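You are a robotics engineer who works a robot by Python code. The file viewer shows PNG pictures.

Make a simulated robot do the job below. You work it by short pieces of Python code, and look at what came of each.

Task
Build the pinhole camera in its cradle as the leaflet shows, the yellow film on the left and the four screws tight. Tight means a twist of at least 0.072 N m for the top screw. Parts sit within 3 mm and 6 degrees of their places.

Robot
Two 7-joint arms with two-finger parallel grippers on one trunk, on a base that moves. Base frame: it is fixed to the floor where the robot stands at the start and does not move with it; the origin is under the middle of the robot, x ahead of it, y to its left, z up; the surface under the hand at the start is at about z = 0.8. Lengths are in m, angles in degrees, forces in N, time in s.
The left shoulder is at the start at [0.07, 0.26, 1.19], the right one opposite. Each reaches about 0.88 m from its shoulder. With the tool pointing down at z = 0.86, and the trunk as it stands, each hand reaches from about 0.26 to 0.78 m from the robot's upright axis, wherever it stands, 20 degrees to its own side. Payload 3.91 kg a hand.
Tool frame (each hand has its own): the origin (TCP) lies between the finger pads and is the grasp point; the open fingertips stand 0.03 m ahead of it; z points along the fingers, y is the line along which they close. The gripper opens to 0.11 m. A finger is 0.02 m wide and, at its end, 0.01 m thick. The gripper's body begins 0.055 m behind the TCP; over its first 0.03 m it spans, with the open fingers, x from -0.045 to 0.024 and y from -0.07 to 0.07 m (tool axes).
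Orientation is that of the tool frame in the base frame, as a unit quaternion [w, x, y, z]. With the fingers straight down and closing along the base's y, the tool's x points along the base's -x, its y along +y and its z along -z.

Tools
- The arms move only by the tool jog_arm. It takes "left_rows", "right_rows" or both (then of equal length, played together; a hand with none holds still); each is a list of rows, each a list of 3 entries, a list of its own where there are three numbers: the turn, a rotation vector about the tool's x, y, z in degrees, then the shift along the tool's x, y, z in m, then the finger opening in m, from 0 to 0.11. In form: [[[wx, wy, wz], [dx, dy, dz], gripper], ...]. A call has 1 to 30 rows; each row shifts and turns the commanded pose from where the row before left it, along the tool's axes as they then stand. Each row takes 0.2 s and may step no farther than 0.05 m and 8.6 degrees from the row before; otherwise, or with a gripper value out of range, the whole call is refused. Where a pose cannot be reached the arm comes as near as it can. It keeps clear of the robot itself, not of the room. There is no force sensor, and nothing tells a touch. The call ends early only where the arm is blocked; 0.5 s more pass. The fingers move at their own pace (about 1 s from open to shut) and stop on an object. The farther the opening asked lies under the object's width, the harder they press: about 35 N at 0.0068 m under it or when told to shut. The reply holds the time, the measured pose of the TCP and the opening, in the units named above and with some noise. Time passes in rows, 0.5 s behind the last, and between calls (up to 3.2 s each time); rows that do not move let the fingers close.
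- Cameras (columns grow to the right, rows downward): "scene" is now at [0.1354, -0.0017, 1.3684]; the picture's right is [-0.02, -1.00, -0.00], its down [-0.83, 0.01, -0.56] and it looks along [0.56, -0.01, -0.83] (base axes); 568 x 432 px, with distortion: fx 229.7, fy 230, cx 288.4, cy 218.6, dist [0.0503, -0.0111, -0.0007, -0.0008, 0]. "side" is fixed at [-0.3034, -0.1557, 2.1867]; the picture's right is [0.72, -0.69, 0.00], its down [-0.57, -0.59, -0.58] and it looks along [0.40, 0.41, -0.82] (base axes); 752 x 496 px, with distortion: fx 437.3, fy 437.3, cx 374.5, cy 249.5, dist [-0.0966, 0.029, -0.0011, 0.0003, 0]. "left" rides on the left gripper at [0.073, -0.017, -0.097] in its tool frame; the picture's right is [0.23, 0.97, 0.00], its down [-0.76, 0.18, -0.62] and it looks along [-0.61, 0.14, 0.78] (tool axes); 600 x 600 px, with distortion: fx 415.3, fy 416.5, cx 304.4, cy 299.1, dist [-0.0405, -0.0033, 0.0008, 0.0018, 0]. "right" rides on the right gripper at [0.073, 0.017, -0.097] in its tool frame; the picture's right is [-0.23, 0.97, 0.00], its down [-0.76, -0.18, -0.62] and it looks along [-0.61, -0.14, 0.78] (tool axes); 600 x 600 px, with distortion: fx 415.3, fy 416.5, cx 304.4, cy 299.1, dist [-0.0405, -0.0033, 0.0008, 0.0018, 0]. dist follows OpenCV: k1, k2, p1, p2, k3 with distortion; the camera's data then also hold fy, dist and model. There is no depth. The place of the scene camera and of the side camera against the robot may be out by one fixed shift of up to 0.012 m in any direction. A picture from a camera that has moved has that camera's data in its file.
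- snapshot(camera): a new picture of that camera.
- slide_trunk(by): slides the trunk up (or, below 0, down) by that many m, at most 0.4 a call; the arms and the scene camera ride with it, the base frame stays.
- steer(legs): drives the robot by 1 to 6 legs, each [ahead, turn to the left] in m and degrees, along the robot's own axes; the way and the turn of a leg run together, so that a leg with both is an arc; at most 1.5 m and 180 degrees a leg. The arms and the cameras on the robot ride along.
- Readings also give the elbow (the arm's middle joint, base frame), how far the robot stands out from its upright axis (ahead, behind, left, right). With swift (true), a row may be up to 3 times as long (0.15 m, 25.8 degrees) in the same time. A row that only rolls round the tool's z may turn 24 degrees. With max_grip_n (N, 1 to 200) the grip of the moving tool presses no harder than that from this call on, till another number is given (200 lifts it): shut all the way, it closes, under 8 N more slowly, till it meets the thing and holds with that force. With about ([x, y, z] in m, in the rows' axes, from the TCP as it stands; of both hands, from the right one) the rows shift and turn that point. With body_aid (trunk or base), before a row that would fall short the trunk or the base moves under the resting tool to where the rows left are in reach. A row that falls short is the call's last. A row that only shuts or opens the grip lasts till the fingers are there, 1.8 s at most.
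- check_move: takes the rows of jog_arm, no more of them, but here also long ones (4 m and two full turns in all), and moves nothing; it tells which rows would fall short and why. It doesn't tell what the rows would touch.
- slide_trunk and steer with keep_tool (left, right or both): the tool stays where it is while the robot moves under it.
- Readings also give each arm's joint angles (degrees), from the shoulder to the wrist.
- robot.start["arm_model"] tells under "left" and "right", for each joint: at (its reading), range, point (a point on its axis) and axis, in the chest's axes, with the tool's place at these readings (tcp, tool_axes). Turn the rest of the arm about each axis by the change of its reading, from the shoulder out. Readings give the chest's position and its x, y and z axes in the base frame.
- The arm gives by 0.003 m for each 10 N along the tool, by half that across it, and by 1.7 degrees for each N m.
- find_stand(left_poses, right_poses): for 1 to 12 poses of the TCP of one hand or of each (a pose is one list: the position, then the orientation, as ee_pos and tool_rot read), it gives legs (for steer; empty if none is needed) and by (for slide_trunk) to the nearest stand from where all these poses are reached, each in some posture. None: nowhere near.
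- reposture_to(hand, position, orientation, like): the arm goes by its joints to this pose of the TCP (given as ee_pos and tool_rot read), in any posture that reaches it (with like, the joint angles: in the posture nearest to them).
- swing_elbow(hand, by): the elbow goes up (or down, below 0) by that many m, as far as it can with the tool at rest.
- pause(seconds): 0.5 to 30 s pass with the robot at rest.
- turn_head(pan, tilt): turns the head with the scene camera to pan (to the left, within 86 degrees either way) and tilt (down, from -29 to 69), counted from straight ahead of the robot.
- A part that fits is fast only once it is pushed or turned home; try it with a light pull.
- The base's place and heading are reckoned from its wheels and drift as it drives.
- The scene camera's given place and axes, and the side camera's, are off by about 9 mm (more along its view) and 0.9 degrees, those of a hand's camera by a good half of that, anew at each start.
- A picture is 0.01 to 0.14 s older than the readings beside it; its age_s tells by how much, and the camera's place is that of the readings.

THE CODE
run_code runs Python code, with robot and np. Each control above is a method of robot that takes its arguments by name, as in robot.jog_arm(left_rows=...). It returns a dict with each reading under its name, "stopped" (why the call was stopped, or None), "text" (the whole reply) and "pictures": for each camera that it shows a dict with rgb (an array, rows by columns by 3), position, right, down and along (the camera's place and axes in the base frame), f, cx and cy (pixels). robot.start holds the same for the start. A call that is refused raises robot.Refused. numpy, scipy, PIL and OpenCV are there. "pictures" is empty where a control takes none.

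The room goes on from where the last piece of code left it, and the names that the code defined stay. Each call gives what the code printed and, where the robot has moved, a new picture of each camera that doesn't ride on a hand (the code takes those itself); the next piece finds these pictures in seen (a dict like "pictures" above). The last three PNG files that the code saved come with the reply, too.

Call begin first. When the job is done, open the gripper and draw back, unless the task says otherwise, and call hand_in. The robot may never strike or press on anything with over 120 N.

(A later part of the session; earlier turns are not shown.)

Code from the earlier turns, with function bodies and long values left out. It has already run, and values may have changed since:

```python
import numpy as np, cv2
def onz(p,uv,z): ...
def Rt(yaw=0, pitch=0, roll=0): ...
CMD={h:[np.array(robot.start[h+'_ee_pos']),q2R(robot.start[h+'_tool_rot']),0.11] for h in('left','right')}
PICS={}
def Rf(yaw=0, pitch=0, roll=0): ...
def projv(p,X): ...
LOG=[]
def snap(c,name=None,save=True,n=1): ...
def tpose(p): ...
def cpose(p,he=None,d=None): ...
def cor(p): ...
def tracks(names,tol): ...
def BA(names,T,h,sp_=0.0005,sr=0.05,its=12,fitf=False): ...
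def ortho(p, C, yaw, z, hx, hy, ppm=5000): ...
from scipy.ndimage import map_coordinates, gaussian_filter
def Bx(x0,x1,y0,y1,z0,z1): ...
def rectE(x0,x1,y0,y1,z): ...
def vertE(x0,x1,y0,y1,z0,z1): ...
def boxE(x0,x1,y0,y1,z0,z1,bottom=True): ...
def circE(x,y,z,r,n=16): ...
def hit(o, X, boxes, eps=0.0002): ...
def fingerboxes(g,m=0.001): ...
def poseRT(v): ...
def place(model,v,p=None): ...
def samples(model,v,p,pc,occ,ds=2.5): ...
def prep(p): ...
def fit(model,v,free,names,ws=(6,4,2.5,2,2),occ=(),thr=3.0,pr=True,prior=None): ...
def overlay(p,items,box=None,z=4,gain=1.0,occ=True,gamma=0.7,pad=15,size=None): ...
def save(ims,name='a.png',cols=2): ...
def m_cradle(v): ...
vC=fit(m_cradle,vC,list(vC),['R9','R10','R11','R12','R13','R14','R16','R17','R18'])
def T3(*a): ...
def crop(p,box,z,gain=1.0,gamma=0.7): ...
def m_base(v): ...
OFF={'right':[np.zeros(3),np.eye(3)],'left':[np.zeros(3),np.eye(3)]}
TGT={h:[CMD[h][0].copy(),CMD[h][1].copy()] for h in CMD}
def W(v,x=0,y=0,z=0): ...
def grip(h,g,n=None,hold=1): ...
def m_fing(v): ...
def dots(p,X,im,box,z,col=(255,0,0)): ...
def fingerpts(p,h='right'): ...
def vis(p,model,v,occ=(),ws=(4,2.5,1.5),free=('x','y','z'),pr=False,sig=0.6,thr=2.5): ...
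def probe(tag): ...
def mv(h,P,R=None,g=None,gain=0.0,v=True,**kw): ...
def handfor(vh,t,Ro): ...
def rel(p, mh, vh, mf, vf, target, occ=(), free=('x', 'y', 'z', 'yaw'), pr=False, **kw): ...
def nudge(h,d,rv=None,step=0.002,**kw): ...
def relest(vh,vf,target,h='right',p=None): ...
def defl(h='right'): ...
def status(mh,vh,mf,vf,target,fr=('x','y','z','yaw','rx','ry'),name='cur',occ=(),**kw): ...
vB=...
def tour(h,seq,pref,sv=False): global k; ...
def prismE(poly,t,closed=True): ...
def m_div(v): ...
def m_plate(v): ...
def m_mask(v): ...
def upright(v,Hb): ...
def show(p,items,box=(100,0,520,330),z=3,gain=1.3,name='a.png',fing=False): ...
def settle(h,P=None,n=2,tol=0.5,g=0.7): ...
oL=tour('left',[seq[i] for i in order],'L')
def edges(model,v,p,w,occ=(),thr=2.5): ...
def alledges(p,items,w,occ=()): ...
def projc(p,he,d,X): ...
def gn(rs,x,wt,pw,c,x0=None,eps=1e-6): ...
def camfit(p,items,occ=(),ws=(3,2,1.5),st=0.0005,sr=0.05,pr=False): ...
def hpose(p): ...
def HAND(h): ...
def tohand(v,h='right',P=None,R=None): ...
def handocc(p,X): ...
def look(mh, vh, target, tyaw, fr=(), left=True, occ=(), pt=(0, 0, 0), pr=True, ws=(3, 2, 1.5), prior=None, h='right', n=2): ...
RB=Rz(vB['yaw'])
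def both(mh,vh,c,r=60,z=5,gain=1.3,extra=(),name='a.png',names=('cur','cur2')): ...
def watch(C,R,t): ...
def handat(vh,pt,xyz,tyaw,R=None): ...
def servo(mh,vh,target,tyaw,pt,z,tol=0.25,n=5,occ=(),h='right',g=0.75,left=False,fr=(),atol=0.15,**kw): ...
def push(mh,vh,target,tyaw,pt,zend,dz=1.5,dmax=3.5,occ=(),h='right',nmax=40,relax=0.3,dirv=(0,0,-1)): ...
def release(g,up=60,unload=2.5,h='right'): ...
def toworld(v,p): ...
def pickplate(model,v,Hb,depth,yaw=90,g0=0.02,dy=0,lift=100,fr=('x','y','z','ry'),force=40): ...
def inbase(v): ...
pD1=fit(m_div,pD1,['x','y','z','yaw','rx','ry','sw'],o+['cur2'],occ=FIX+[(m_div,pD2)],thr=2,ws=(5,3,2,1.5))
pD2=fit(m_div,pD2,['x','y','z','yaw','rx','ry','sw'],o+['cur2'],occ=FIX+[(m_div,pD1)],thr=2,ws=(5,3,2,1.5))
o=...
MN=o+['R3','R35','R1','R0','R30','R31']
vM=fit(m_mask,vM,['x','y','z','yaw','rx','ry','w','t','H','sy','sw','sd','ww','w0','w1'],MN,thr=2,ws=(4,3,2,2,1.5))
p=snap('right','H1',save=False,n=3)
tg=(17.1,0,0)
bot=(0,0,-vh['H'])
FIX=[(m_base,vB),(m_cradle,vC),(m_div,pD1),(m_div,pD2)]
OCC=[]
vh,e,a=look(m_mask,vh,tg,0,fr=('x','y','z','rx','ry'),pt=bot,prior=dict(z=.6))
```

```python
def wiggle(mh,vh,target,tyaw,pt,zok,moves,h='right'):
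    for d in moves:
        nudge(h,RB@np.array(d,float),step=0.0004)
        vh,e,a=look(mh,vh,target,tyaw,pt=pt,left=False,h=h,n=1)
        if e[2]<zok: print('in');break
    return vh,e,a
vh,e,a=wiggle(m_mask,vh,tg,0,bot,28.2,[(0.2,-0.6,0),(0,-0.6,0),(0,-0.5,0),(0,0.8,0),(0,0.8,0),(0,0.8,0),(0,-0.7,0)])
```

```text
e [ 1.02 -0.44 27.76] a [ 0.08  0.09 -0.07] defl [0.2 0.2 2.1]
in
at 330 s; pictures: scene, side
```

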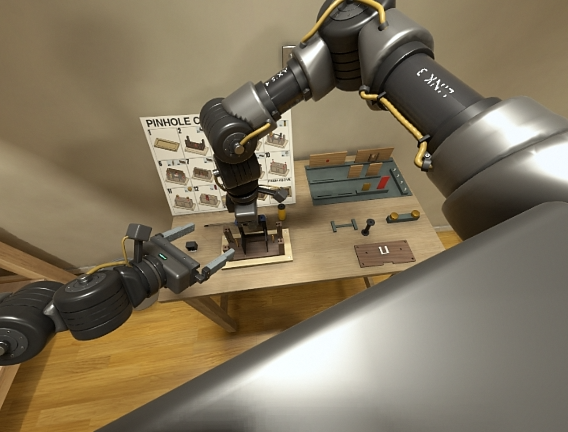

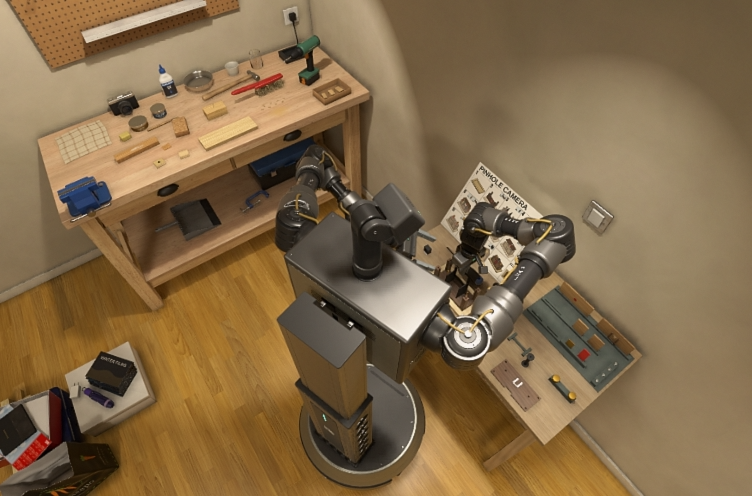

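```python
def push(mh,vh,target,tyaw,pt,zend,dz=1.5,dmax=3.5,occ=(),h='right',nmax=40,cg=0.4,d0=0.0):
    e=None
    for i in range(nmax):
        c=np.zeros(2) if e is None else np.where(np.abs(e[:2])>0.3,-cg*np.clip(e[:2],-1.2,1.2),0)
        if e is not None: c=np.where((np.abs(df[:2])>1.5)&(np.sign(c)!=np.sign(df[:2])),0,c)
        nudge(h,RB@np.r_[c,-dz],step=max(0.00075,dz/2000))
        vh,e,a=look(mh,vh,target,tyaw,pt=pt,left=False,occ=occ,h=h,n=1)
        df=RB.T@(hpose(PICS['cur'])[0]-CMD[h][0]-OFF[h][0])*1000
        if df[2]-d0>dmax or e[2]<zend: break
    return vh,e,a
nudge('right',RB@[-0.6,0.2,0])
vh,e,a=push(m_mask,vh,tg,0,bot,23,dz=1.3,dmax=2.5,d0=1.8)
if e[2]<23:
    vh,e,a=push(m_mask,vh,tg,0,bot,4,dz=3,dmax=2.5,d0=1.8)
if e[2]<4:
    vh,e,a=push(m_mask,vh,tg,0,bot,-12,dz=1.4,dmax=3,d0=1.8)
```

```text
e [ 0.27 -0.45 27.55] a [ 0.11  0.07 -0.11] defl [ 0.  -0.   3.2]
e [-0.01 -0.52 25.55] a [ 0.09  0.09 -0.06] defl [-0.2 -0.3  2.5]
e [-1.07 -0.24 24.4 ] a [ 0.09  0.08 -0.06] defl [-1.3 -0.2  2.7]
e [ 0.03 -0.1  23.01] a [ 0.11  0.1  -0.04] defl [-0.6 -0.1  2.6]
e [ 1.41 -0.07 20.97] a [ 0.11  0.11 -0.04] defl [ 0.8 -0.   1.8]
e [ 0.56  0.17 18.12] a [ 0.1   0.07 -0.08] defl [-0.1  0.2  2. ]
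e [ 0.02  0.71 15.03] a [ 0.09  0.06 -0.08] defl [-0.4  0.8  1.9]
e [-0.47  0.08 11.63] a [ 0.16  0.07 -0.07] defl [-0.9  0.3  1.5]
e [ 0.33 -0.01  8.94] a [ 0.13  0.08 -0.1 ] defl [-0.3  0.3  1.8]
e [ 1.22 -0.12  7.52] a [ 0.11  0.11 -0.14] defl [0.8 0.2 3.4]
e [0.66 1.17 3.6 ] a [ 0.05  0.09 -0.09] defl [0.7 1.6 2.5]
e [0.47 0.2  2.31] a [ 0.09  0.06 -0.05] defl [0.4 0.5 2.6]
e [-0.16  0.37  0.74] a [ 0.09  0.08 -0.1 ] defl [0.  0.7 2.4]
e [ 0.03 -0.54 -0.63] a [ 0.12  0.06 -0.09] defl [ 0.2 -0.1  2.4]
e [-0.38 -0.55 -3.  ] a [ 0.21  0.08 -0.06] defl [-0.2 -0.5  1.4]
e [-0.16 -0.66 -3.09] a [-0.31  0.14 -0.07] defl [-0.   0.   2.8]
e [-0.07 -0.59 -4.59] a [-0.33  0.19 -0.03] defl [ 0.2 -0.2  2.7]
e [ 0.09  0.47 -5.89] a [-0.4   0.18 -0.  ] defl [0.3 0.8 2.8]
e [ 0.03  0.44 -7.09] a [-0.41  0.15 -0.06] defl [0.2 1.  3. ]
e [ 0.21  0.44 -8.93] a [-0.39  0.19 -0.06] defl [0.4 1.1 2.5]
e [-0.35  0.33 -9.24] a [-0.09  0.02 -0.08] defl [-0.4  0.7  3.6]
e [-0.08  0.2  -9.29] a [-0.02 -0.02 -0.06] defl [-0.3  0.6  5. ]
at 345 s; pictures: scene, side
```

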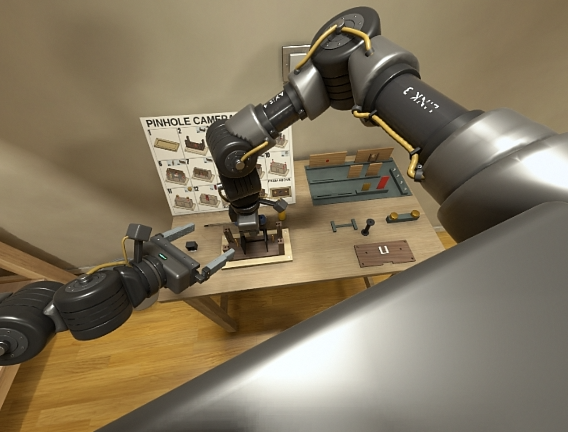

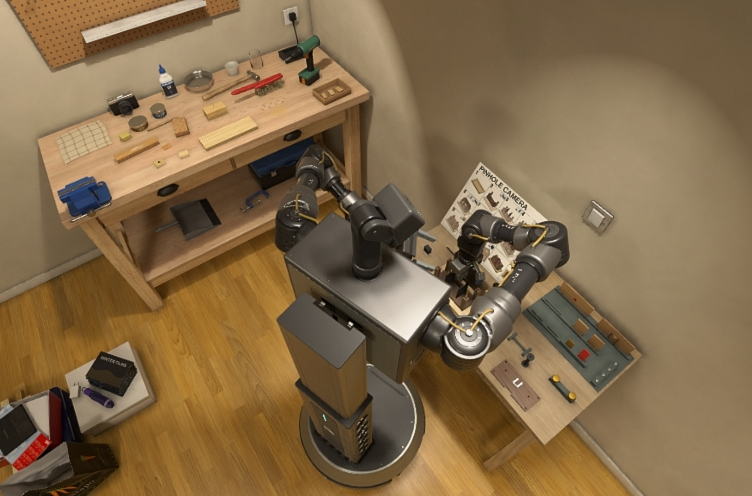

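```python
pM=toworld(vh,PICS['cur'])
release(0.012,70,unload=3)
OFF['right'][0][2]+=0.001
mv('right',W(vB,0,0,125),g=0.11,v=False)
o=tour('right',[(W(vB,10,0,55),Rt(80.6),0.19),(W(vB,10,0,55),Rt(170.6),0.19)],'R')
q=snap('left','cur2',save=False,n=2)
for n in o+['cur2']: camfit(PICS[n],FIX,[(m_mask,pM)])
pM=fit(m_mask,pM,['x','y','z','yaw','rx','ry'],o+['cur2'],occ=FIX,thr=2,ws=(3,2,1.5));print(inbase(pM))
FIX.append((m_mask,pM))
ims=[overlay('cur2',FIX[::-1],(130,60,480,340),2.2,1.3)]
F0=(0.546,0.097,0.85);S0=(0.412,-0.14,0.85)
oF=tour('right',[(F0,Rt(171),0.19),(F0,Rt(120),0.19),(F0,Rt(60),0.19)],'R')
oS=tour('right',[(S0,Rt(100),0.19),(S0,Rt(171),0.19),(S0,Rt(240),0.19)],'R')
save(ims+[crop(oF[0],(170,40,450,320),2.2),crop(oS[0],(170,40,450,320),2.2),crop(oS[1],(170,40,450,320),2.2)])
```

```text
opening 0.0117 
['R49', 'R50']
x=476.08(0.03) y=198.36(0.09) z=890.67(0.07) yaw=-9.41(0.06) rx=-0.00(0.13) ry=-0.01(0.06) | n 886 med 0.17
(array([17.32, -0.34, 67.09]), array([-0.02, -0.01, -0.  ]))
unsafe [0.5491 0.0944 0.9272]
unsafe [0.5459 0.093  0.9272]
unsafe [0.5425 0.095  0.9272]
[]
unsafe [ 0.4106 -0.1438  0.9272]
unsafe [ 0.4151 -0.1426  0.9272]
unsafe [ 0.4155 -0.138   0.9272]
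[]
Traceback (most recent call last):
  File "code58", line 15, in <module>
    save(ims+[crop(oF[0],(170,40,450,320),2.2),crop(oS[0],(170,40,450,320),2.2),crop(oS[1],(170,40,450,320),2.2)])
                   ~~^^^
IndexError: list index out of range
at 354 s; pictures: scene, side
```

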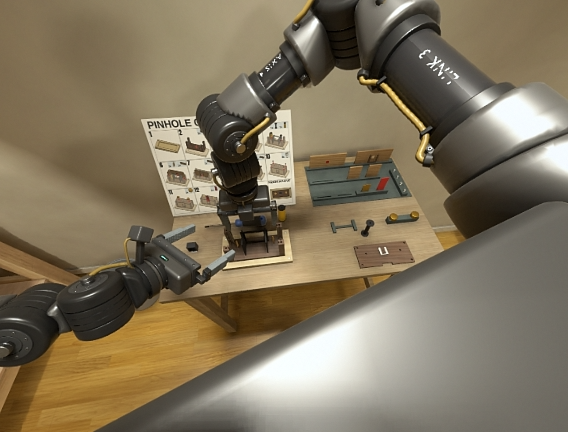

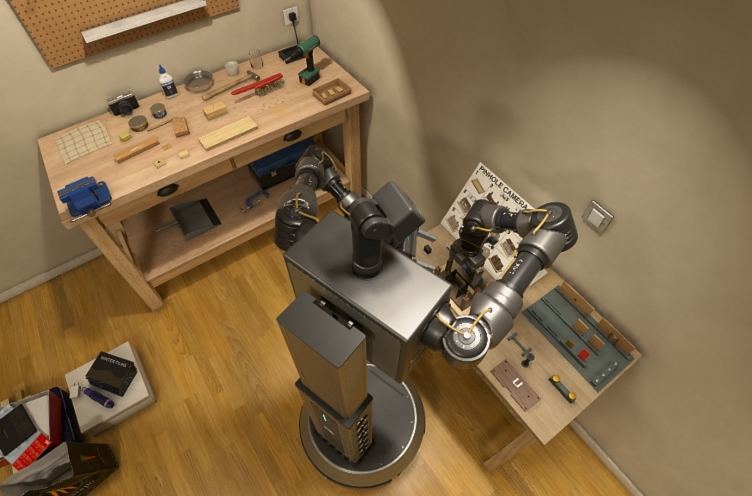

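```python
oF=tour('right',[(F0,Rt(171),0.205),(F0,Rt(120),0.205),(F0,Rt(60),0.205)],'R')
oS=tour('right',[(S0,Rt(100),0.205),(S0,Rt(171),0.205),(S0,Rt(240),0.205)],'R')
save(ims+[crop(oF[0],(200,40,420,260),2.8),crop(oS[0],(200,40,420,260),2.8),crop(oS[1],(200,40,420,260),2.8)])
```

```text
['R51', 'R52', 'R53']
['R54', 'R55', 'R56']
at 367 s; pictures: scene, side, a.png
```

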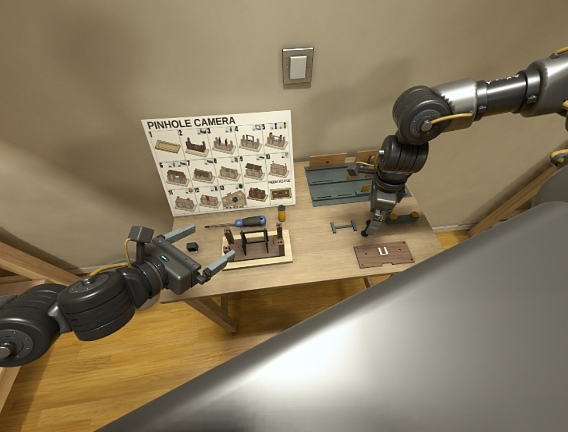

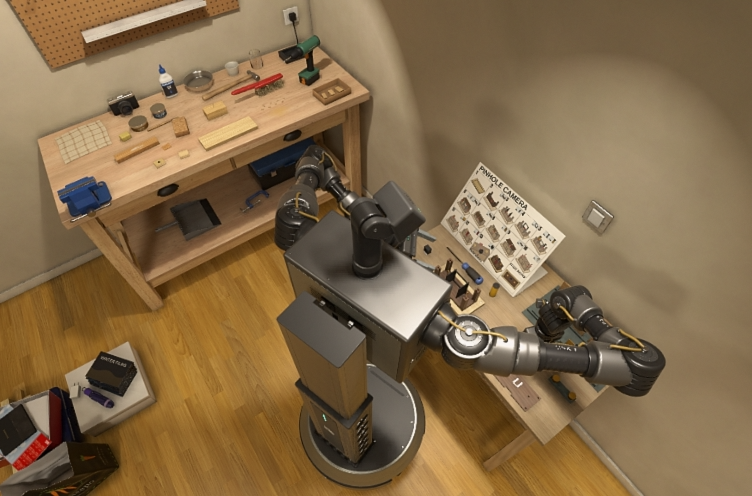

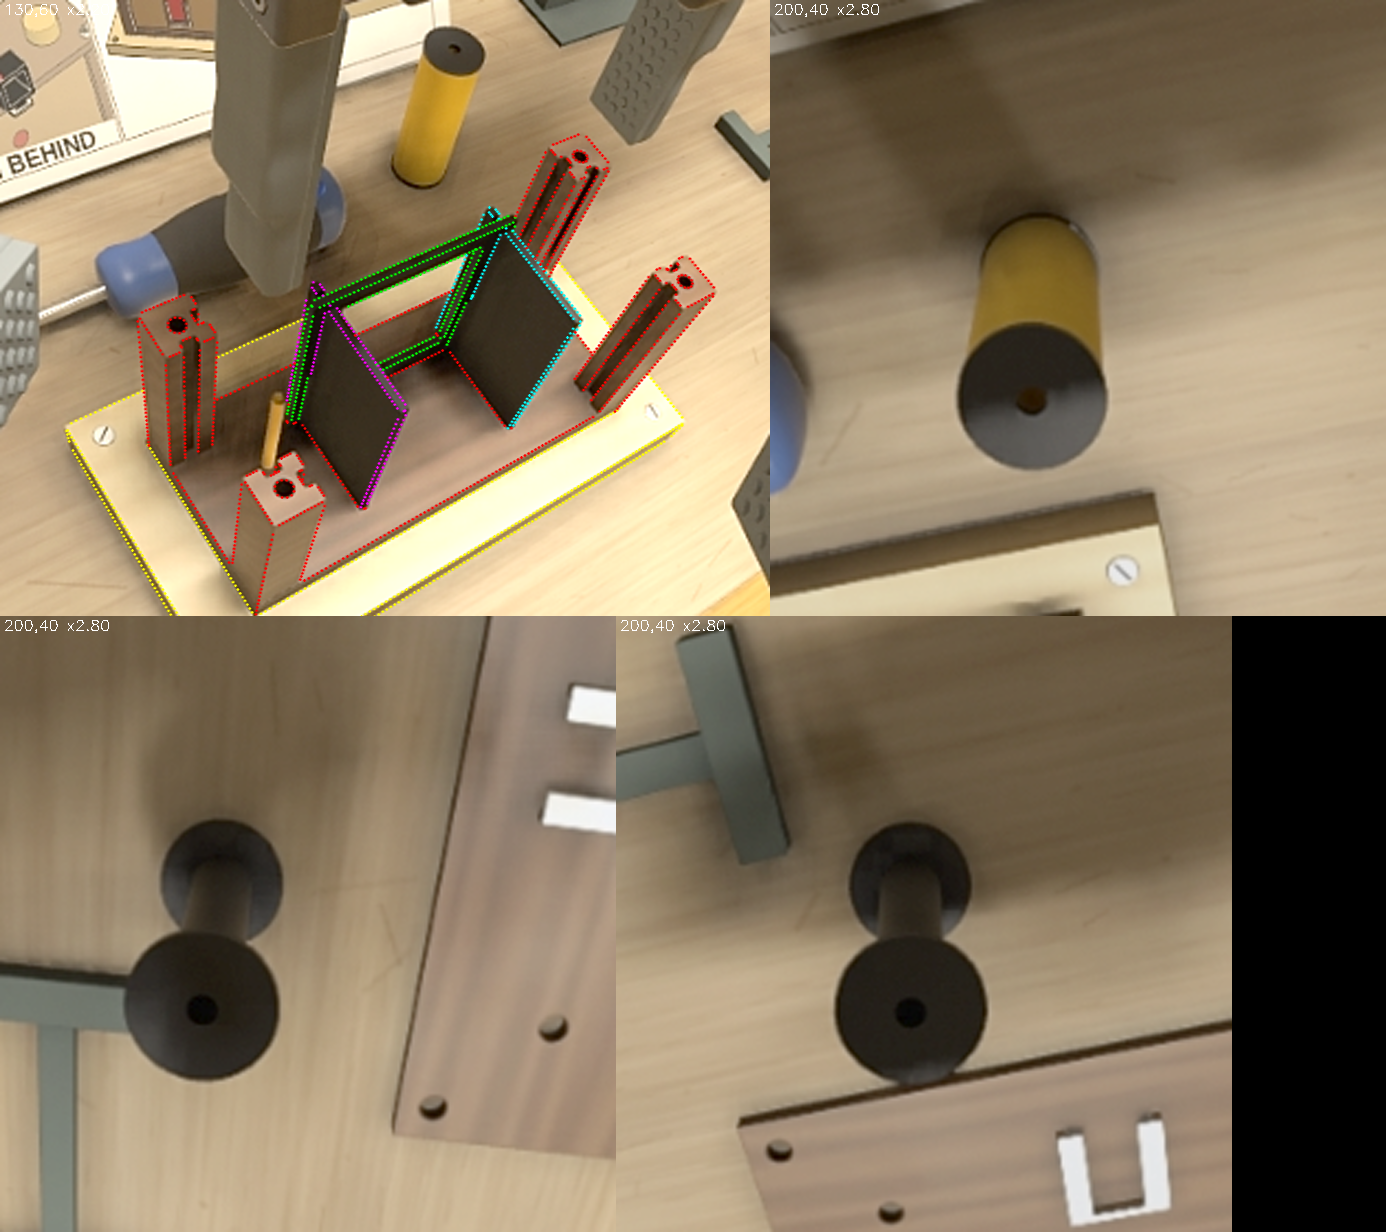

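```python
def Cy(x,y,z0,z1,r): return np.array([[x,y,min(z0,z1)],[x,y,max(z0,z1)],[r,0,0]],float)
def hit(o,X,boxes,eps=2e-4):
    out=np.zeros(len(X),bool);D=X-o;D=np.where(np.abs(D)<1e-12,1e-12,D)
    for b in boxes:
        if len(b)==2:
            t0=(b[0]+eps-o)/D;t1=(b[1]-eps-o)/D;tn=np.minimum(t0,t1).max(1);tf=np.maximum(t0,t1).min(1)
        else:
            r=b[2,0]*0.97-eps;oc=o[:2]-b[0,:2];A=(D[:,:2]**2).sum(1);Bq=D[:,:2]@oc;Cq=oc@oc-r*r;ds=Bq*Bq-A*Cq;sq=np.sqrt(np.maximum(ds,0))
            t0=(b[0,2]+eps-o[2])/D[:,2];t1=(b[1,2]-eps-o[2])/D[:,2]
            tn=np.maximum((-Bq-sq)/A,np.minimum(t0,t1));tf=np.minimum((-Bq+sq)/A,np.maximum(t0,t1))
        out|=(tn<tf)&(tn<1)&(tf>0)
    return out
def place(model,v,p=None):
    E,B=model(v)[:2];t,R=poseRT(v)
    if v.get('inhand'):
        P,Rh=v['_hand'](p);t=P+Rh@t;R=Rh@R
    E=list(E)
    cyl=[b for b in B if len(b)==3]
    if cyl and p is not None:
        o=(cpose(p)[0]-t)@R*1000
        for b in cyl:
            d=o[:2]-b[0,:2];n=np.linalg.norm(d);r=b[2,0];al=np.arccos(min(r/n,1));a0=np.arctan2(d[1],d[0])
            for s_ in(-1,1):
                x,y=b[0,0]+r*np.cos(a0+s_*al),b[0,1]+r*np.sin(a0+s_*al);E.append(((x,y,b[0,2]),(x,y,b[1,2])))
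    return np.array(E,float)/1000@R.T+t,[b/1000 for b in B],t,R
_fit=fit
def fit(model,v,free,names,ws=(6,4,2.5,2,2),occ=(),thr=3.0,pr=True,prior=None):
    v=dict(v);ps=[PICS[n] if isinstance(n,str) else n for n in names];pcs=[cor(p) for p in ps];v0=dict(v)
    for w in ws:
        data=[]
        for p,pc in zip(ps,pcs):
            si,ts,E=samples(model,v,p,pc,occ)
            if not len(si): continue
            X=E[si,0]+(E[si,1]-E[si,0])*ts[:,None];uv=projv(pc,X);d=E[si,1]-E[si,0];tt=projv(pc,X+1e-4*d/np.linalg.norm(d,axis=1)[:,None])-uv;tt/=np.linalg.norm(tt,axis=1)[:,None];nn=np.c_[-tt[:,1],tt[:,0]]
            s_=np.arange(-w-1,w+1.01,0.25);G=0
            for im in prep(p):
                pf=0
                for a in(-1,0,1):
                    Q=uv[:,None]+s_[None,:,None]*nn[:,None]+a*tt[:,None];pf=pf+map_coordinates(im,[Q[...,1],Q[...,0]],order=1,mode='nearest')/3
                G=G+(pf[:,4:]-pf[:,:-4])**2
            G=np.sqrt(G/3);sc_=s_[2:-2];G=gaussian_filter(G,(0,1.0))
            pk=np.zeros_like(G,bool);pk[:,1:-1]=(G[:,1:-1]>=G[:,:-2])&(G[:,1:-1]>G[:,2:])
            Sg=np.where(pk,G*np.exp(-0.5*(sc_/(0.7*w))**2),0);j=np.clip(Sg.argmax(1),1,G.shape[1]-2);ii=np.arange(len(j))
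            g0,g1,g2=G[ii,j-1],G[ii,j],G[ii,j+1];off=sc_[j]+0.25*np.clip(0.5*(g0-g2)/np.minimum(g0-2*g1+g2,-1e-6),-.5,.5)
            ok=(g1>thr)&(Sg.max(1)>0);data.append((p,pc,si[ok],ts[ok],(uv+off[:,None]*nn)[ok],nn[ok],np.minimum(1,g1[ok]/(4*thr))))
        if not data or sum(len(d[2]) for d in data)<5: print('no edges');return v
        def rs(x):
            vv=dict(v);vv.update(zip(free,x));out=[]
            for p,pc,si,ts,tg_,nn,wt in data:
                E=place(model,vv,p)[0]
                out.append(((projv(pc,E[si,0]+(E[si,1]-E[si,0])*ts[:,None])-tg_)*nn).sum(1))
            return np.concatenate(out)
        x=np.array([v[f] for f in free],float);wt=np.concatenate([d[6] for d in data]);x0=np.array([v0[f] for f in free],float)
        x,sd_,md=gn(rs,x,wt,np.array([1/(prior or {}).get(f,3.0) for f in free]),max(0.4,w/5),x0,1e-3);v.update(zip(free,map(float,x)))
    if pr: print(' '.join('%s=%.2f(%.2f)'%(f,v[f],s) for f,s in zip(free,sd_)),'| n',len(wt),'med %.2f'%md)
    return v
def m_spool(v):
    r,H,f,rc=v['r'],v['H'],v['f'],v['rc']
    return circE(0,0,0,r,24)+circE(0,0,0,v['rh'],10)+circE(0,0,-H,r,24)+circE(0,0,-H+f,r,24)+circE(0,0,-f,r,24),[Cy(0,0,-f,0,r),Cy(0,0,-H,-H+f,r),Cy(0,0,-H+f,-f,rc)]
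def m_pins(v): return sum([circE(v['px'],s_*v['py'],v['ph'],v['pt'],8) for s_ in(-1,1)],[]),[Cy(v['px'],s_*v['py'],0,v['ph']-1,v['pr']) for s_ in(-1,1)]
a=onz(cor(PICS[oF[0]]),(200+262/2.8,40+400/2.8),0.865)*1000;b=onz(cor(PICS[oS[0]]),(200+202/2.8,40+394/2.8),0.865)*1000;print(a,b)
vF=dict(x=a[0],y=a[1],z=865,r=12.5,H=65,f=1.5,rc=12,rh=2.6);vS=dict(vF,x=b[0],y=b[1],rc=5.5)
vF=fit(m_spool,vF,['x','y','z','r','H','rc','rh'],oF+['R16','R14'],ws=(5,3,2,1.5),thr=2.5)
vS=fit(m_spool,vS,['x','y','z','r','H','rc','rh','f'],oS,ws=(5,3,2,1.5),thr=2.5)
vP=dict(x=vB['x'],y=vB['y'],z=vB['z'],yaw=vB['yaw'],px=6,py=54,ph=44.5,pr=2,pt=1.0)
for n in ['R25','R26','R27','R28','R29']: camfit(PICS[n],FIX[:2])
vP=fit(m_pins,vP,['px','py','pr','ph'],['R25','R26','R27','R28','R29']+oL,ws=(3,2,1.5),occ=FIX[:2])
save([overlay(oF[1],[(m_spool,vF)],size=(500,500)),overlay(oS[2],[(m_spool,vS)],size=(500,500)),overlay(oL[0],[(m_pins,vP)],(245,150,295,215),7)],cols=3)
```

```text
[552.9776  93.7296 865.    ] [ 417.6405 -148.5977  865.    ]
x=552.17(0.03) y=94.65(0.03) z=863.30(0.10) r=12.53(0.03) H=64.65(0.29) rc=11.95(0.05) rh=2.52(0.09) | n 989 med 0.37
x=418.19(0.04) y=-148.01(0.04) z=862.46(0.16) r=12.56(0.03) H=62.91(0.35) rc=6.19(0.11) rh=2.60(3.00) f=0.05(0.21) | n 533 med 0.29
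px=6.02(0.03) py=53.44(0.04) pr=1.94(0.03) ph=44.51(0.15) | n 804 med 0.16
at 367 s; pictures: a.png
```

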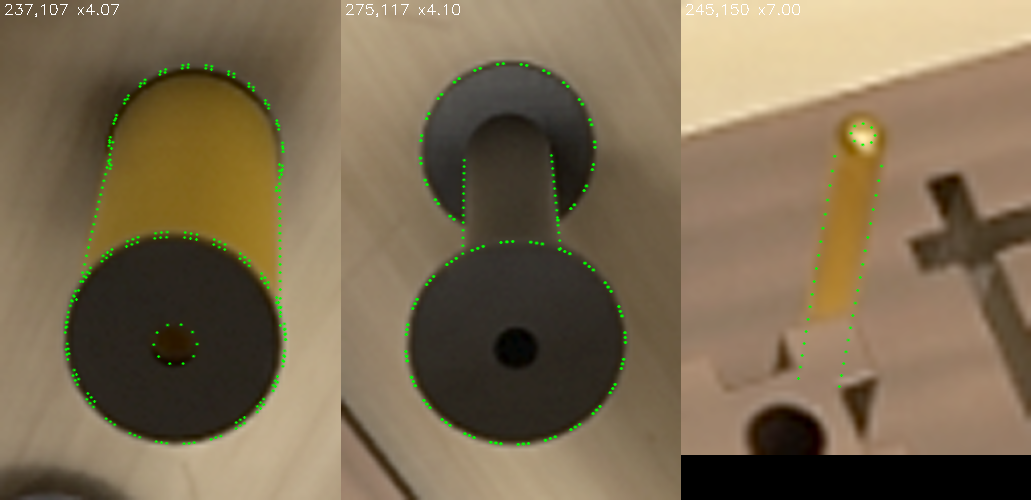

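```python
vP.update(py=53.5);vF.update(z=863,H=63,yaw=vB['yaw']);vS.update(z=863,H=63,f=1.5,yaw=vB['yaw'])
def pickcyl(model,v,depth,yaw,g0,force,lift=110,fr=('x','y'),high=75):
    mv('right',W(v,0,0,high),Rt(yaw),g0,gain=0.3,v=False)
    mv('right',W(v,0,0,40),step=0.005,gain=0.3,v=False)
    p=snap('right','pk',save=False,n=2)
    u=fit(model,v,list(fr),[p],thr=2,ws=(3,2,1.5),prior=dict(x=.5,y=.5,z=.3,ry=1))
    mv('right',W(u,0,0,36-depth),step=0.004,v=False);mv('right',W(u,0,0,30-depth),step=0.002,v=False);settle('right')
    grip('right',0.0,force,hold=2)
    vh=tohand(u);print(defl(),{k_:round(float(vh[k_]),2) for k_ in('x','y','z','yaw','rx','ry')})
    nudge('right',[0,0,12],step=0.003);print(defl())
    nudge('right',[0,0,lift-12],step=0.015)
    return vh
watch(W(vB,6,53.5,55),Rf(-62,66),0.30);print(TGT['left'][0])
mv('right',[0.48,-0.05,1.0],Rt(150),0.045,v=False)
vh=pickcyl(m_spool,vF,22,vB['yaw']+90,0.042,20,lift=120)
vh['y']=0.05;bot=(0,0,-63);tg=(6,53.5,0)
p=snap('right','H1',save=False,n=3);vh=fit(m_spool,vh,['x','y','rx','ry'],[p],thr=2,ws=(4,2,1.5))
mv('right',*handat(vh,bot,(6,53.5,95),0),step=0.02,gain=.3)
mv('right',*handat(vh,bot,(6,53.5,56),0),step=0.005,gain=.3)
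vh,e,a=look(m_spool,vh,tg,0,fr=('x','y','z','rx','ry'),pt=bot,prior=dict(z=.6))
both(m_spool,vh,W(vB,6,53.5,70),90,4,extra=[(m_pins,vP)])
```

```text
[0.4184 0.385  0.9941]
x=552.36(0.27) y=94.70(0.39) | n 24 med 0.62
settled [-0.  -0.5  0.5]
opening 0.0 
[ 1.1 -0.1  0.4] {'x': -0.03, 'y': 0.2, 'z': 8.23, 'yaw': -90.11, 'rx': -179.98, 'ry': -0.02}
[ 0.5 -0.7 -0.6]
x=0.07(2.18) y=0.28(1.70) rx=-180.13(2.07) ry=1.37(1.65) | n 27 med 0.65
right tgt [474.2 253.3 989.8] err [-0.3  0.9  3.7] [-0.15  0.16 -0.04] open 0.0
right tgt [474.2 253.3 950.8] err [-0.1  0.1  1.7] [-0.14  0.19 -0.  ] open 0.0
x=0.38(0.42) y=-0.20(0.62) z=8.33(0.34) rx=-179.93(0.47) ry=0.87(0.66) | n 73 med 0.49
e [ 0.26 -0.29 57.92] a [ 0.    0.62 -0.  ] defl [0.5 0.  1.8]
at 389 s; pictures: scene, side, a.png
```

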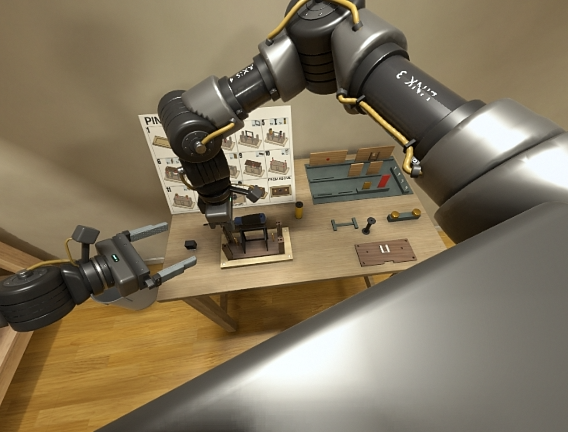

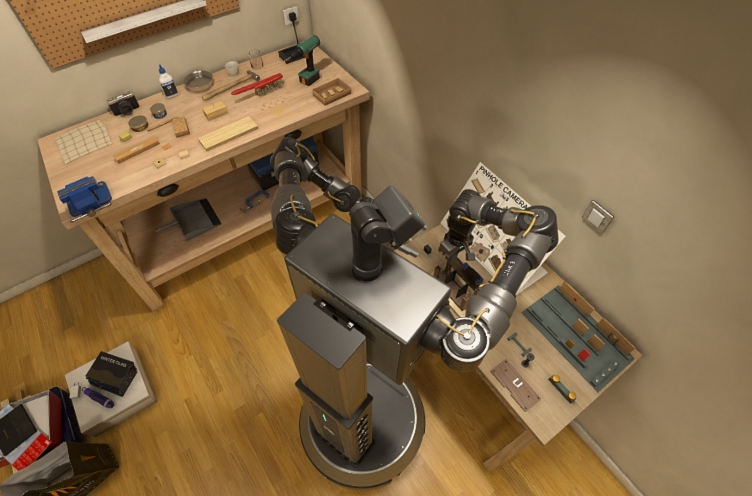

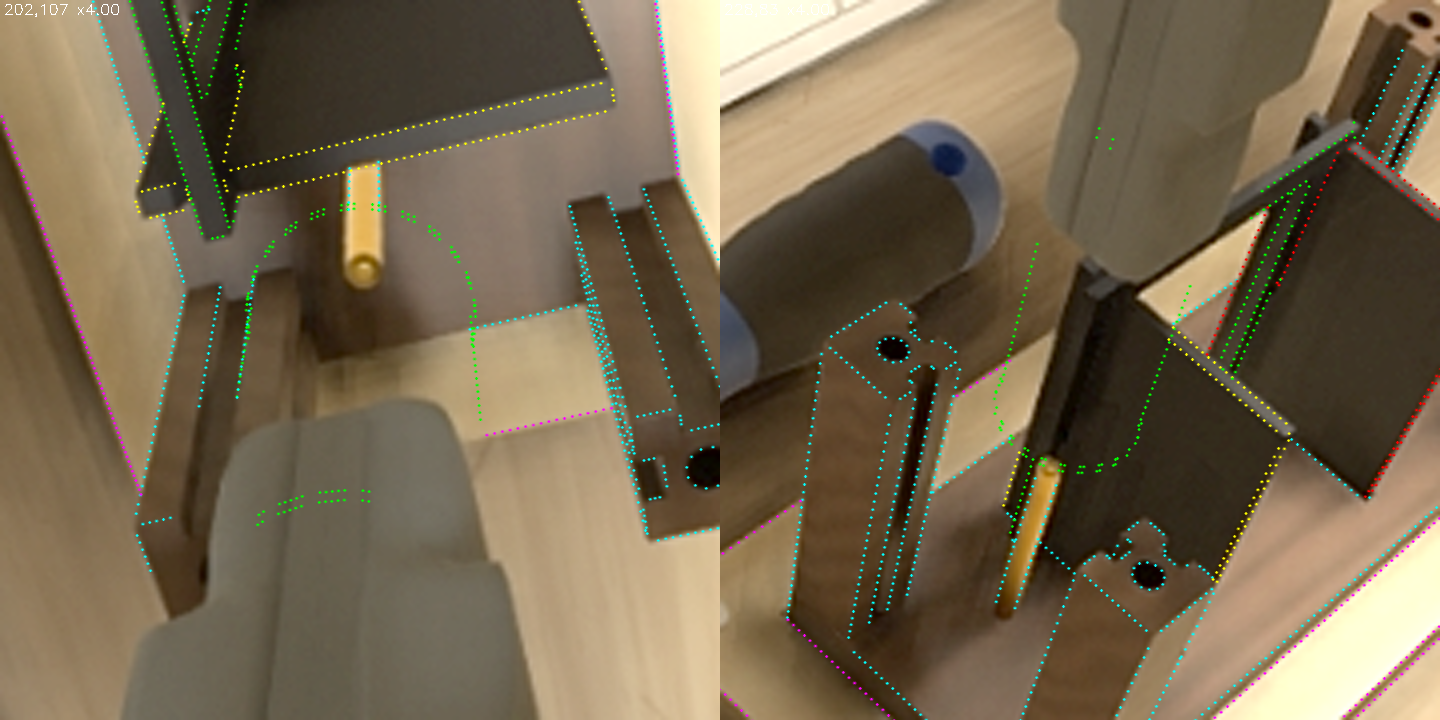

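```python
ims=[overlay('pk',[(m_spool,vF)],(0,0,600,400),1.3)]
for L in LOG[-16:]: print(L['time'],L['right_ee_pos'],L['right_opening'])
mv('right',W(vB,6,53.5,150),step=0.02,v=False)
mv('right',[0.54,0.06,0.97],Rt(80.6),0.11,v=False)
p=snap('right','F1',save=False,n=2);ims.append(overlay(p,[(m_spool,vF)],(0,0,600,400),1.3));save(ims)
```

```text
359.7 [0.5371, 0.0892, 0.9417] 0.1099
361.9 [0.4085, -0.1469, 0.9377] 0.1099
364.2 [0.4196, -0.1445, 0.9411] 0.1099
366.5 [0.4177, -0.1331, 0.9409] 0.1099
368.1 [0.4181, -0.1333, 0.9409] 0.1099
371.0 [0.4792, -0.0493, 1.0005] 0.0452
373.3 [0.5521, 0.0978, 0.9408] 0.0423
375.1 [0.5495, 0.094, 0.9039] 0.0423
377.0 [0.5524, 0.0936, 0.8796] 0.0423
377.8 [0.5535, 0.0949, 0.8717] 0.0423
378.4 [0.5525, 0.0946, 0.8719] 0.0423
380.8 [0.5526, 0.0948, 0.8717] 0.0
382.1 [0.5516, 0.0945, 0.8822] 0.0
384.2 [0.5517, 0.093, 0.9916] 0.0
386.6 [0.4737, 0.2538, 0.9934] 0.0
388.5 [0.473, 0.2533, 0.9525] 0.0
at 391 s; pictures: scene, side, a.png
```

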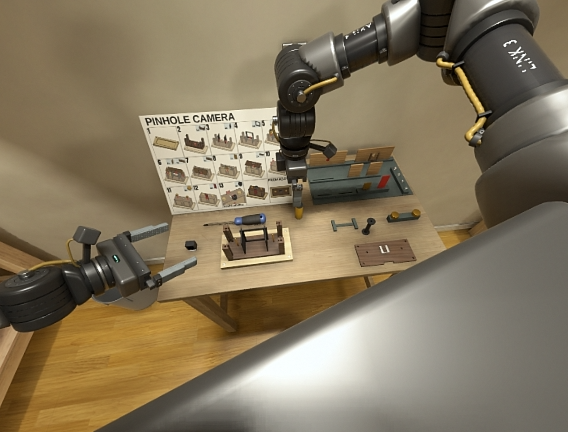

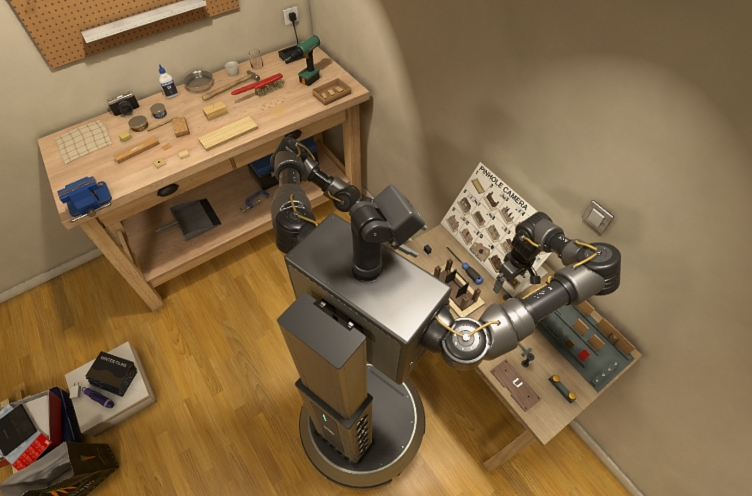

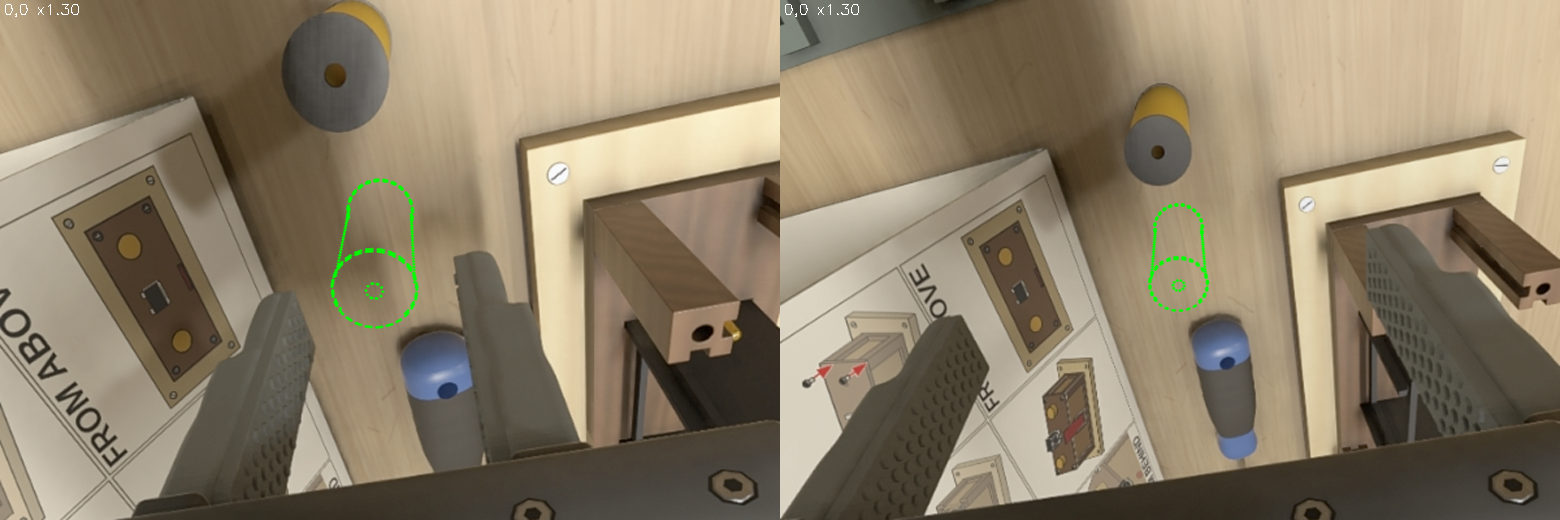

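```python
a=onz(cor(PICS['F1']),((1158-780)/1.3,152/1.3),0.863)*1000;print(a)
vF.update(x=a[0],y=a[1]);vF=fit(m_spool,vF,['x','y'],['F1','pk'],ws=(4,2,1.5))
def quality(model,v,p,occ=()):
    si,ts,E=samples(model,v,p,cor(p),occ);X,tg_,nn,wt=edges(model,v,p,1.5,occ)
    r=np.abs(((projv(cor(p),X)-tg_)*nn).sum(1)) if len(X) else np.zeros(0)
    return (wt[r<0.8]).sum()/max(1,len(si))
def pickgen(model,v,depth,R,g0,force,width,lift=110,fr=('x','y'),high=75,off=(0,0),up=None,qmin=0.3,h='right',pre=40,occ=()):
    u=up(v) if up else v
    mv(h,W(u,*off,high),R,g0,gain=0.3,v=False)
    mv(h,W(u,*off,pre),step=0.005,gain=0.3,v=False)
    p=snap(h,'pk',save=False,n=2)
    v2=fit(model,v,list(fr),[p],thr=2,ws=(3,2,1.5),prior=dict(x=.5,y=.5,z=.3,ry=1,yaw=.3),occ=occ);ql=quality(model,v2,p,occ);print('quality %.2f'%ql)
    if ql<qmin: save(overlay(p,[(model,v2)],(0,0,600,400),2));raise RuntimeError('part not where expected')
    u=up(v2) if up else v2
    mv(h,W(u,*off,36-depth),step=0.004,v=False);mv(h,W(u,*off,30-depth),step=0.002,v=False);settle(h)
    g=grip(h,0.0,force,hold=2)
    if not(width-0.003<g<width+0.001): raise RuntimeError('unexpected opening')
    vh=tohand(u,h);print(defl(h),{k_:round(float(vh[k_]),2) for k_ in('x','y','z','yaw','rx','ry')})
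    nudge(h,[0,0,12],step=0.002);print(defl(h))
    if lift>12: nudge(h,[0,0,lift-12],step=0.015)
    return vh
vh=pickgen(m_spool,vF,22,Rt(vB['yaw']+90),0.042,20,0.025,lift=120)
vh['y']=0.05;bot=(0,0,-63);tg=(6,53.5,0)
p=snap('right','H1',save=False,n=3);vh=fit(m_spool,vh,['x','y','rx','ry'],[p],thr=2,ws=(4,2,1.5))
mv('right',*handat(vh,bot,(6,53.5,95),0),step=0.02,gain=.3)
mv('right',*handat(vh,bot,(6,53.5,56),0),step=0.005,gain=.3)
vh,e,a=look(m_spool,vh,tg,0,fr=('x','y','z','rx','ry'),pt=bot,prior=dict(z=.6))
both(m_spool,vh,W(vB,6,53.5,70),90,4,extra=[(m_pins,vP)])
```

```text
[538.5225  40.7839 863.    ]
x=538.03(0.04) y=39.56(0.03) | n 421 med 0.48
x=538.49(0.05) y=40.48(0.06) | n 237 med 0.32
quality 0.82
settled [-0.5  0.2 -0.1]
opening 0.0235 
[0.2 0.5 0. ] {'x': 0.48, 'y': 0.22, 'z': 8.01, 'yaw': -90.07, 'rx': 179.87, 'ry': -0.31}
[-0.6  0.7 -0.6]
x=0.33(0.05) y=-0.12(0.07) rx=179.42(0.10) ry=-0.28(0.10) | n 200 med 0.23
right tgt [473.6 253.6 989.6] err [-0.6  1.9  2. ] [-0.13 -0.04 -0.01] open 0.0235
right tgt [473.6 253.6 950.6] err [-0.9  0.1  1.6] [-0.12 -0.02  0.04] open 0.0235
x=0.97(0.06) y=0.06(0.07) z=7.07(0.09) rx=179.51(0.10) ry=-0.17(0.10) | n 311 med 0.23
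e [-0.61 -0.01 58.38] a [ 0.   -0.15  0.06] defl [-0.3  0.6  1.3]
at 408 s; pictures: scene, side, a.png
```

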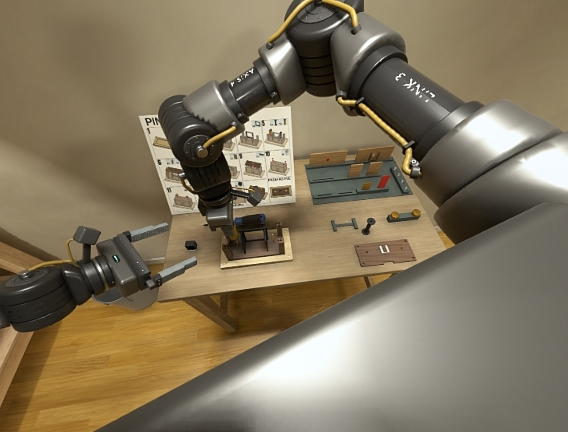

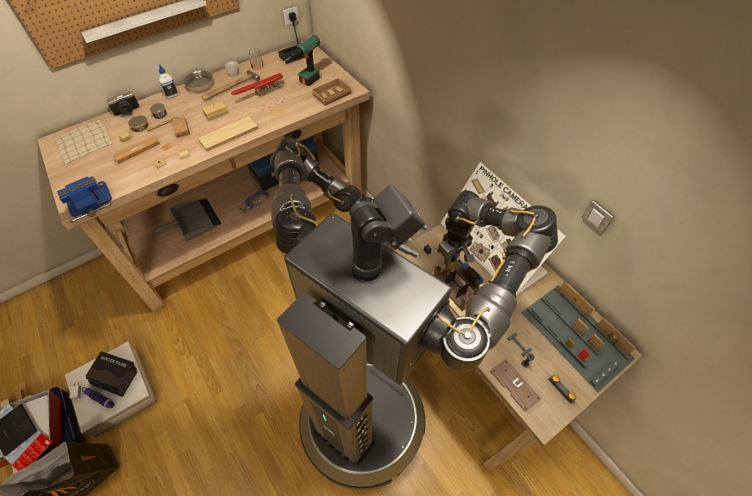

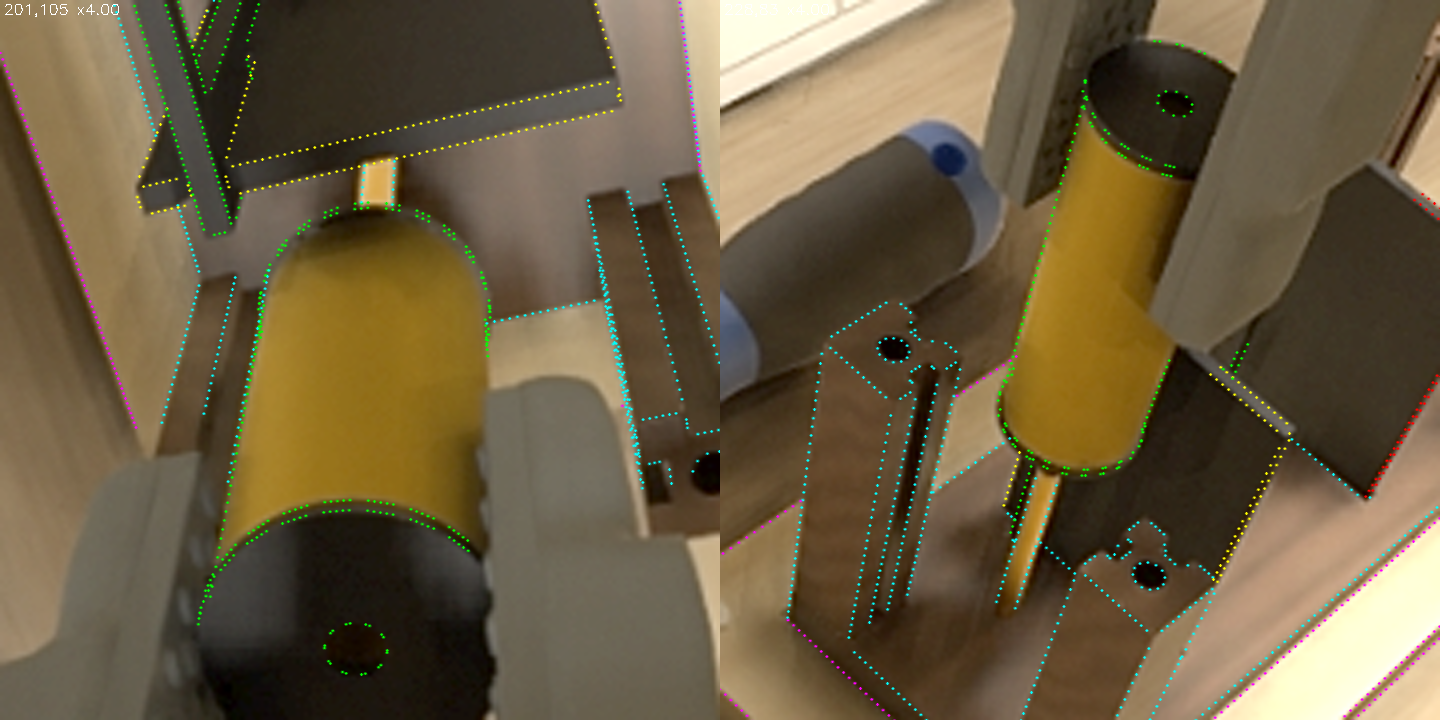

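```python
vh,e,a=servo(m_spool,vh,tg,0,bot,49,tol=0.5,n=2)
vh,e,a=servo(m_spool,vh,tg,0,bot,45.8,tol=0.35,n=3)
vh,e,a=push(m_spool,vh,tg,0,bot,39,dz=1.5,dmax=2.5,d0=1.2)
if e[2]<39:
    vh,e,a=look(m_spool,vh,tg,0,fr=('x','y','z','rx','ry'),pt=bot,prior=dict(z=.6))
    vh,e,a=push(m_spool,vh,tg,0,bot,5,dz=3.5,dmax=2.5,d0=1.2)
if e[2]<5: vh,e,a=push(m_spool,vh,tg,0,bot,-2,dz=1.3,dmax=1.8,d0=1.2)
vh,e,a=look(m_spool,vh,tg,0,fr=('x','y','z','rx','ry'),pt=bot,prior=dict(z=.6))
both(m_spool,vh,W(vB,6,53.5,40),90,4)
```

```text
e [-0.61 -0.01 58.38] a [ 0.   -0.15  0.06] defl [-0.3  0.7  1.3]
e [-1.    0.36 49.47] a [-0.03 -0.13  0.1 ] defl [-1.1  1.1  1.7]
e [ 0.8   0.44 48.2 ] a [-0.01 -0.14  0.07] defl [-0.1  1.4  0.8]
e [ 0.8   0.44 48.2 ] a [-0.01 -0.14  0.07] defl [-0.1  1.4  0.8]
e [-0.18  0.6  45.44] a [-0.01 -0.12  0.1 ] defl [-0.5  1.9  0.4]
e [ 0.66 -0.59 45.62] a [ 0.06 -0.15  0.11] defl [0.2 1.1 0.4]
e [ 0.88 -0.45 46.11] a [ 0.02 -0.12  0.11] defl [0.8 0.8 0.7]
e [ 0.45 -0.75 44.85] a [ 0.09 -0.13  0.08] defl [0.4 0.4 1. ]
e [-0.37 -0.56 44.31] a [-0.02 -0.15  0.1 ] defl [-0.3  0.4  1.9]
e [-0.03  0.8  41.51] a [-0.03 -0.14  0.09] defl [-0.1  1.6  0.6]
e [-0.02  0.98 40.3 ] a [-0.03 -0.11  0.11] defl [-0.   1.8  0.9]
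e [-0.05  0.83 39.01] a [ 0.01 -0.13  0.04] defl [-0.1  1.6  1.1]
e [-0.15  0.89 37.45] a [ 0.08 -0.14  0.05] defl [-0.2  1.5  1.1]
x=1.00(0.07) y=0.06(0.07) z=7.03(0.10) rx=178.66(0.16) ry=-0.26(0.11) | n 263 med 0.24
e [-0.24 -0.08 37.5 ] a [-0.77 -0.06  0.06] defl [-0.2  1.5  1.1]
e [-0.16  0.12 34.55] a [-0.83 -0.07  0.08] defl [-0.1  1.8  1.6]
e [-0.08 -0.46 31.75] a [-0.77 -0.05  0.08] defl [-0.   1.2  2.3]
e [ 0.33  0.09 28.02] a [-0.83 -0.04  0.13] defl [0.4 1.6 2.1]
e [ 0.25 -0.55 23.83] a [-0.74 -0.02  0.09] defl [0.5 0.9 1.4]
e [ 0.45 -0.31 19.98] a [-0.87 -0.07  0.08] defl [0.6 1.  1. ]
e [-0.21 -0.31 16.69] a [-0.82 -0.05  0.06] defl [0.2 0.8 1.3]
e [ 0.03 -0.14 14.07] a [-0.84 -0.05  0.07] defl [0.4 0.9 2.1]
e [-0.16  0.73  9.98] a [-0.86 -0.06  0.05] defl [0.2 1.8 1.5]
e [0.18 0.57 5.38] a [-0.82 -0.04  0.06] defl [0.6 1.6 0.4]
e [-0.18  0.83  2.73] a [-0.86 -0.05  0.1 ] defl [0.2 1.9 1.3]
e [-0.3   1.08  1.56] a [-0.88 -0.05  0.12] defl [0.1 2.2 1.4]
e [-0.17  0.55  1.57] a [-0.72 -0.09  0.06] defl [0.  1.5 2.7]
e [-0.14  0.53  1.57] a [-0.72 -0.07  0.05] defl [0.1 1.7 4. ]
x=2.57(0.13) y=-0.23(0.11) z=7.24(0.19) rx=177.43(0.33) ry=-1.17(0.31) | n 147 med 0.50
e [-0.85 -2.38  1.38] a [-1.95  0.84  0.07] defl [0.1 1.7 4. ]
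at 426 s; pictures: scene, side, a.png
```

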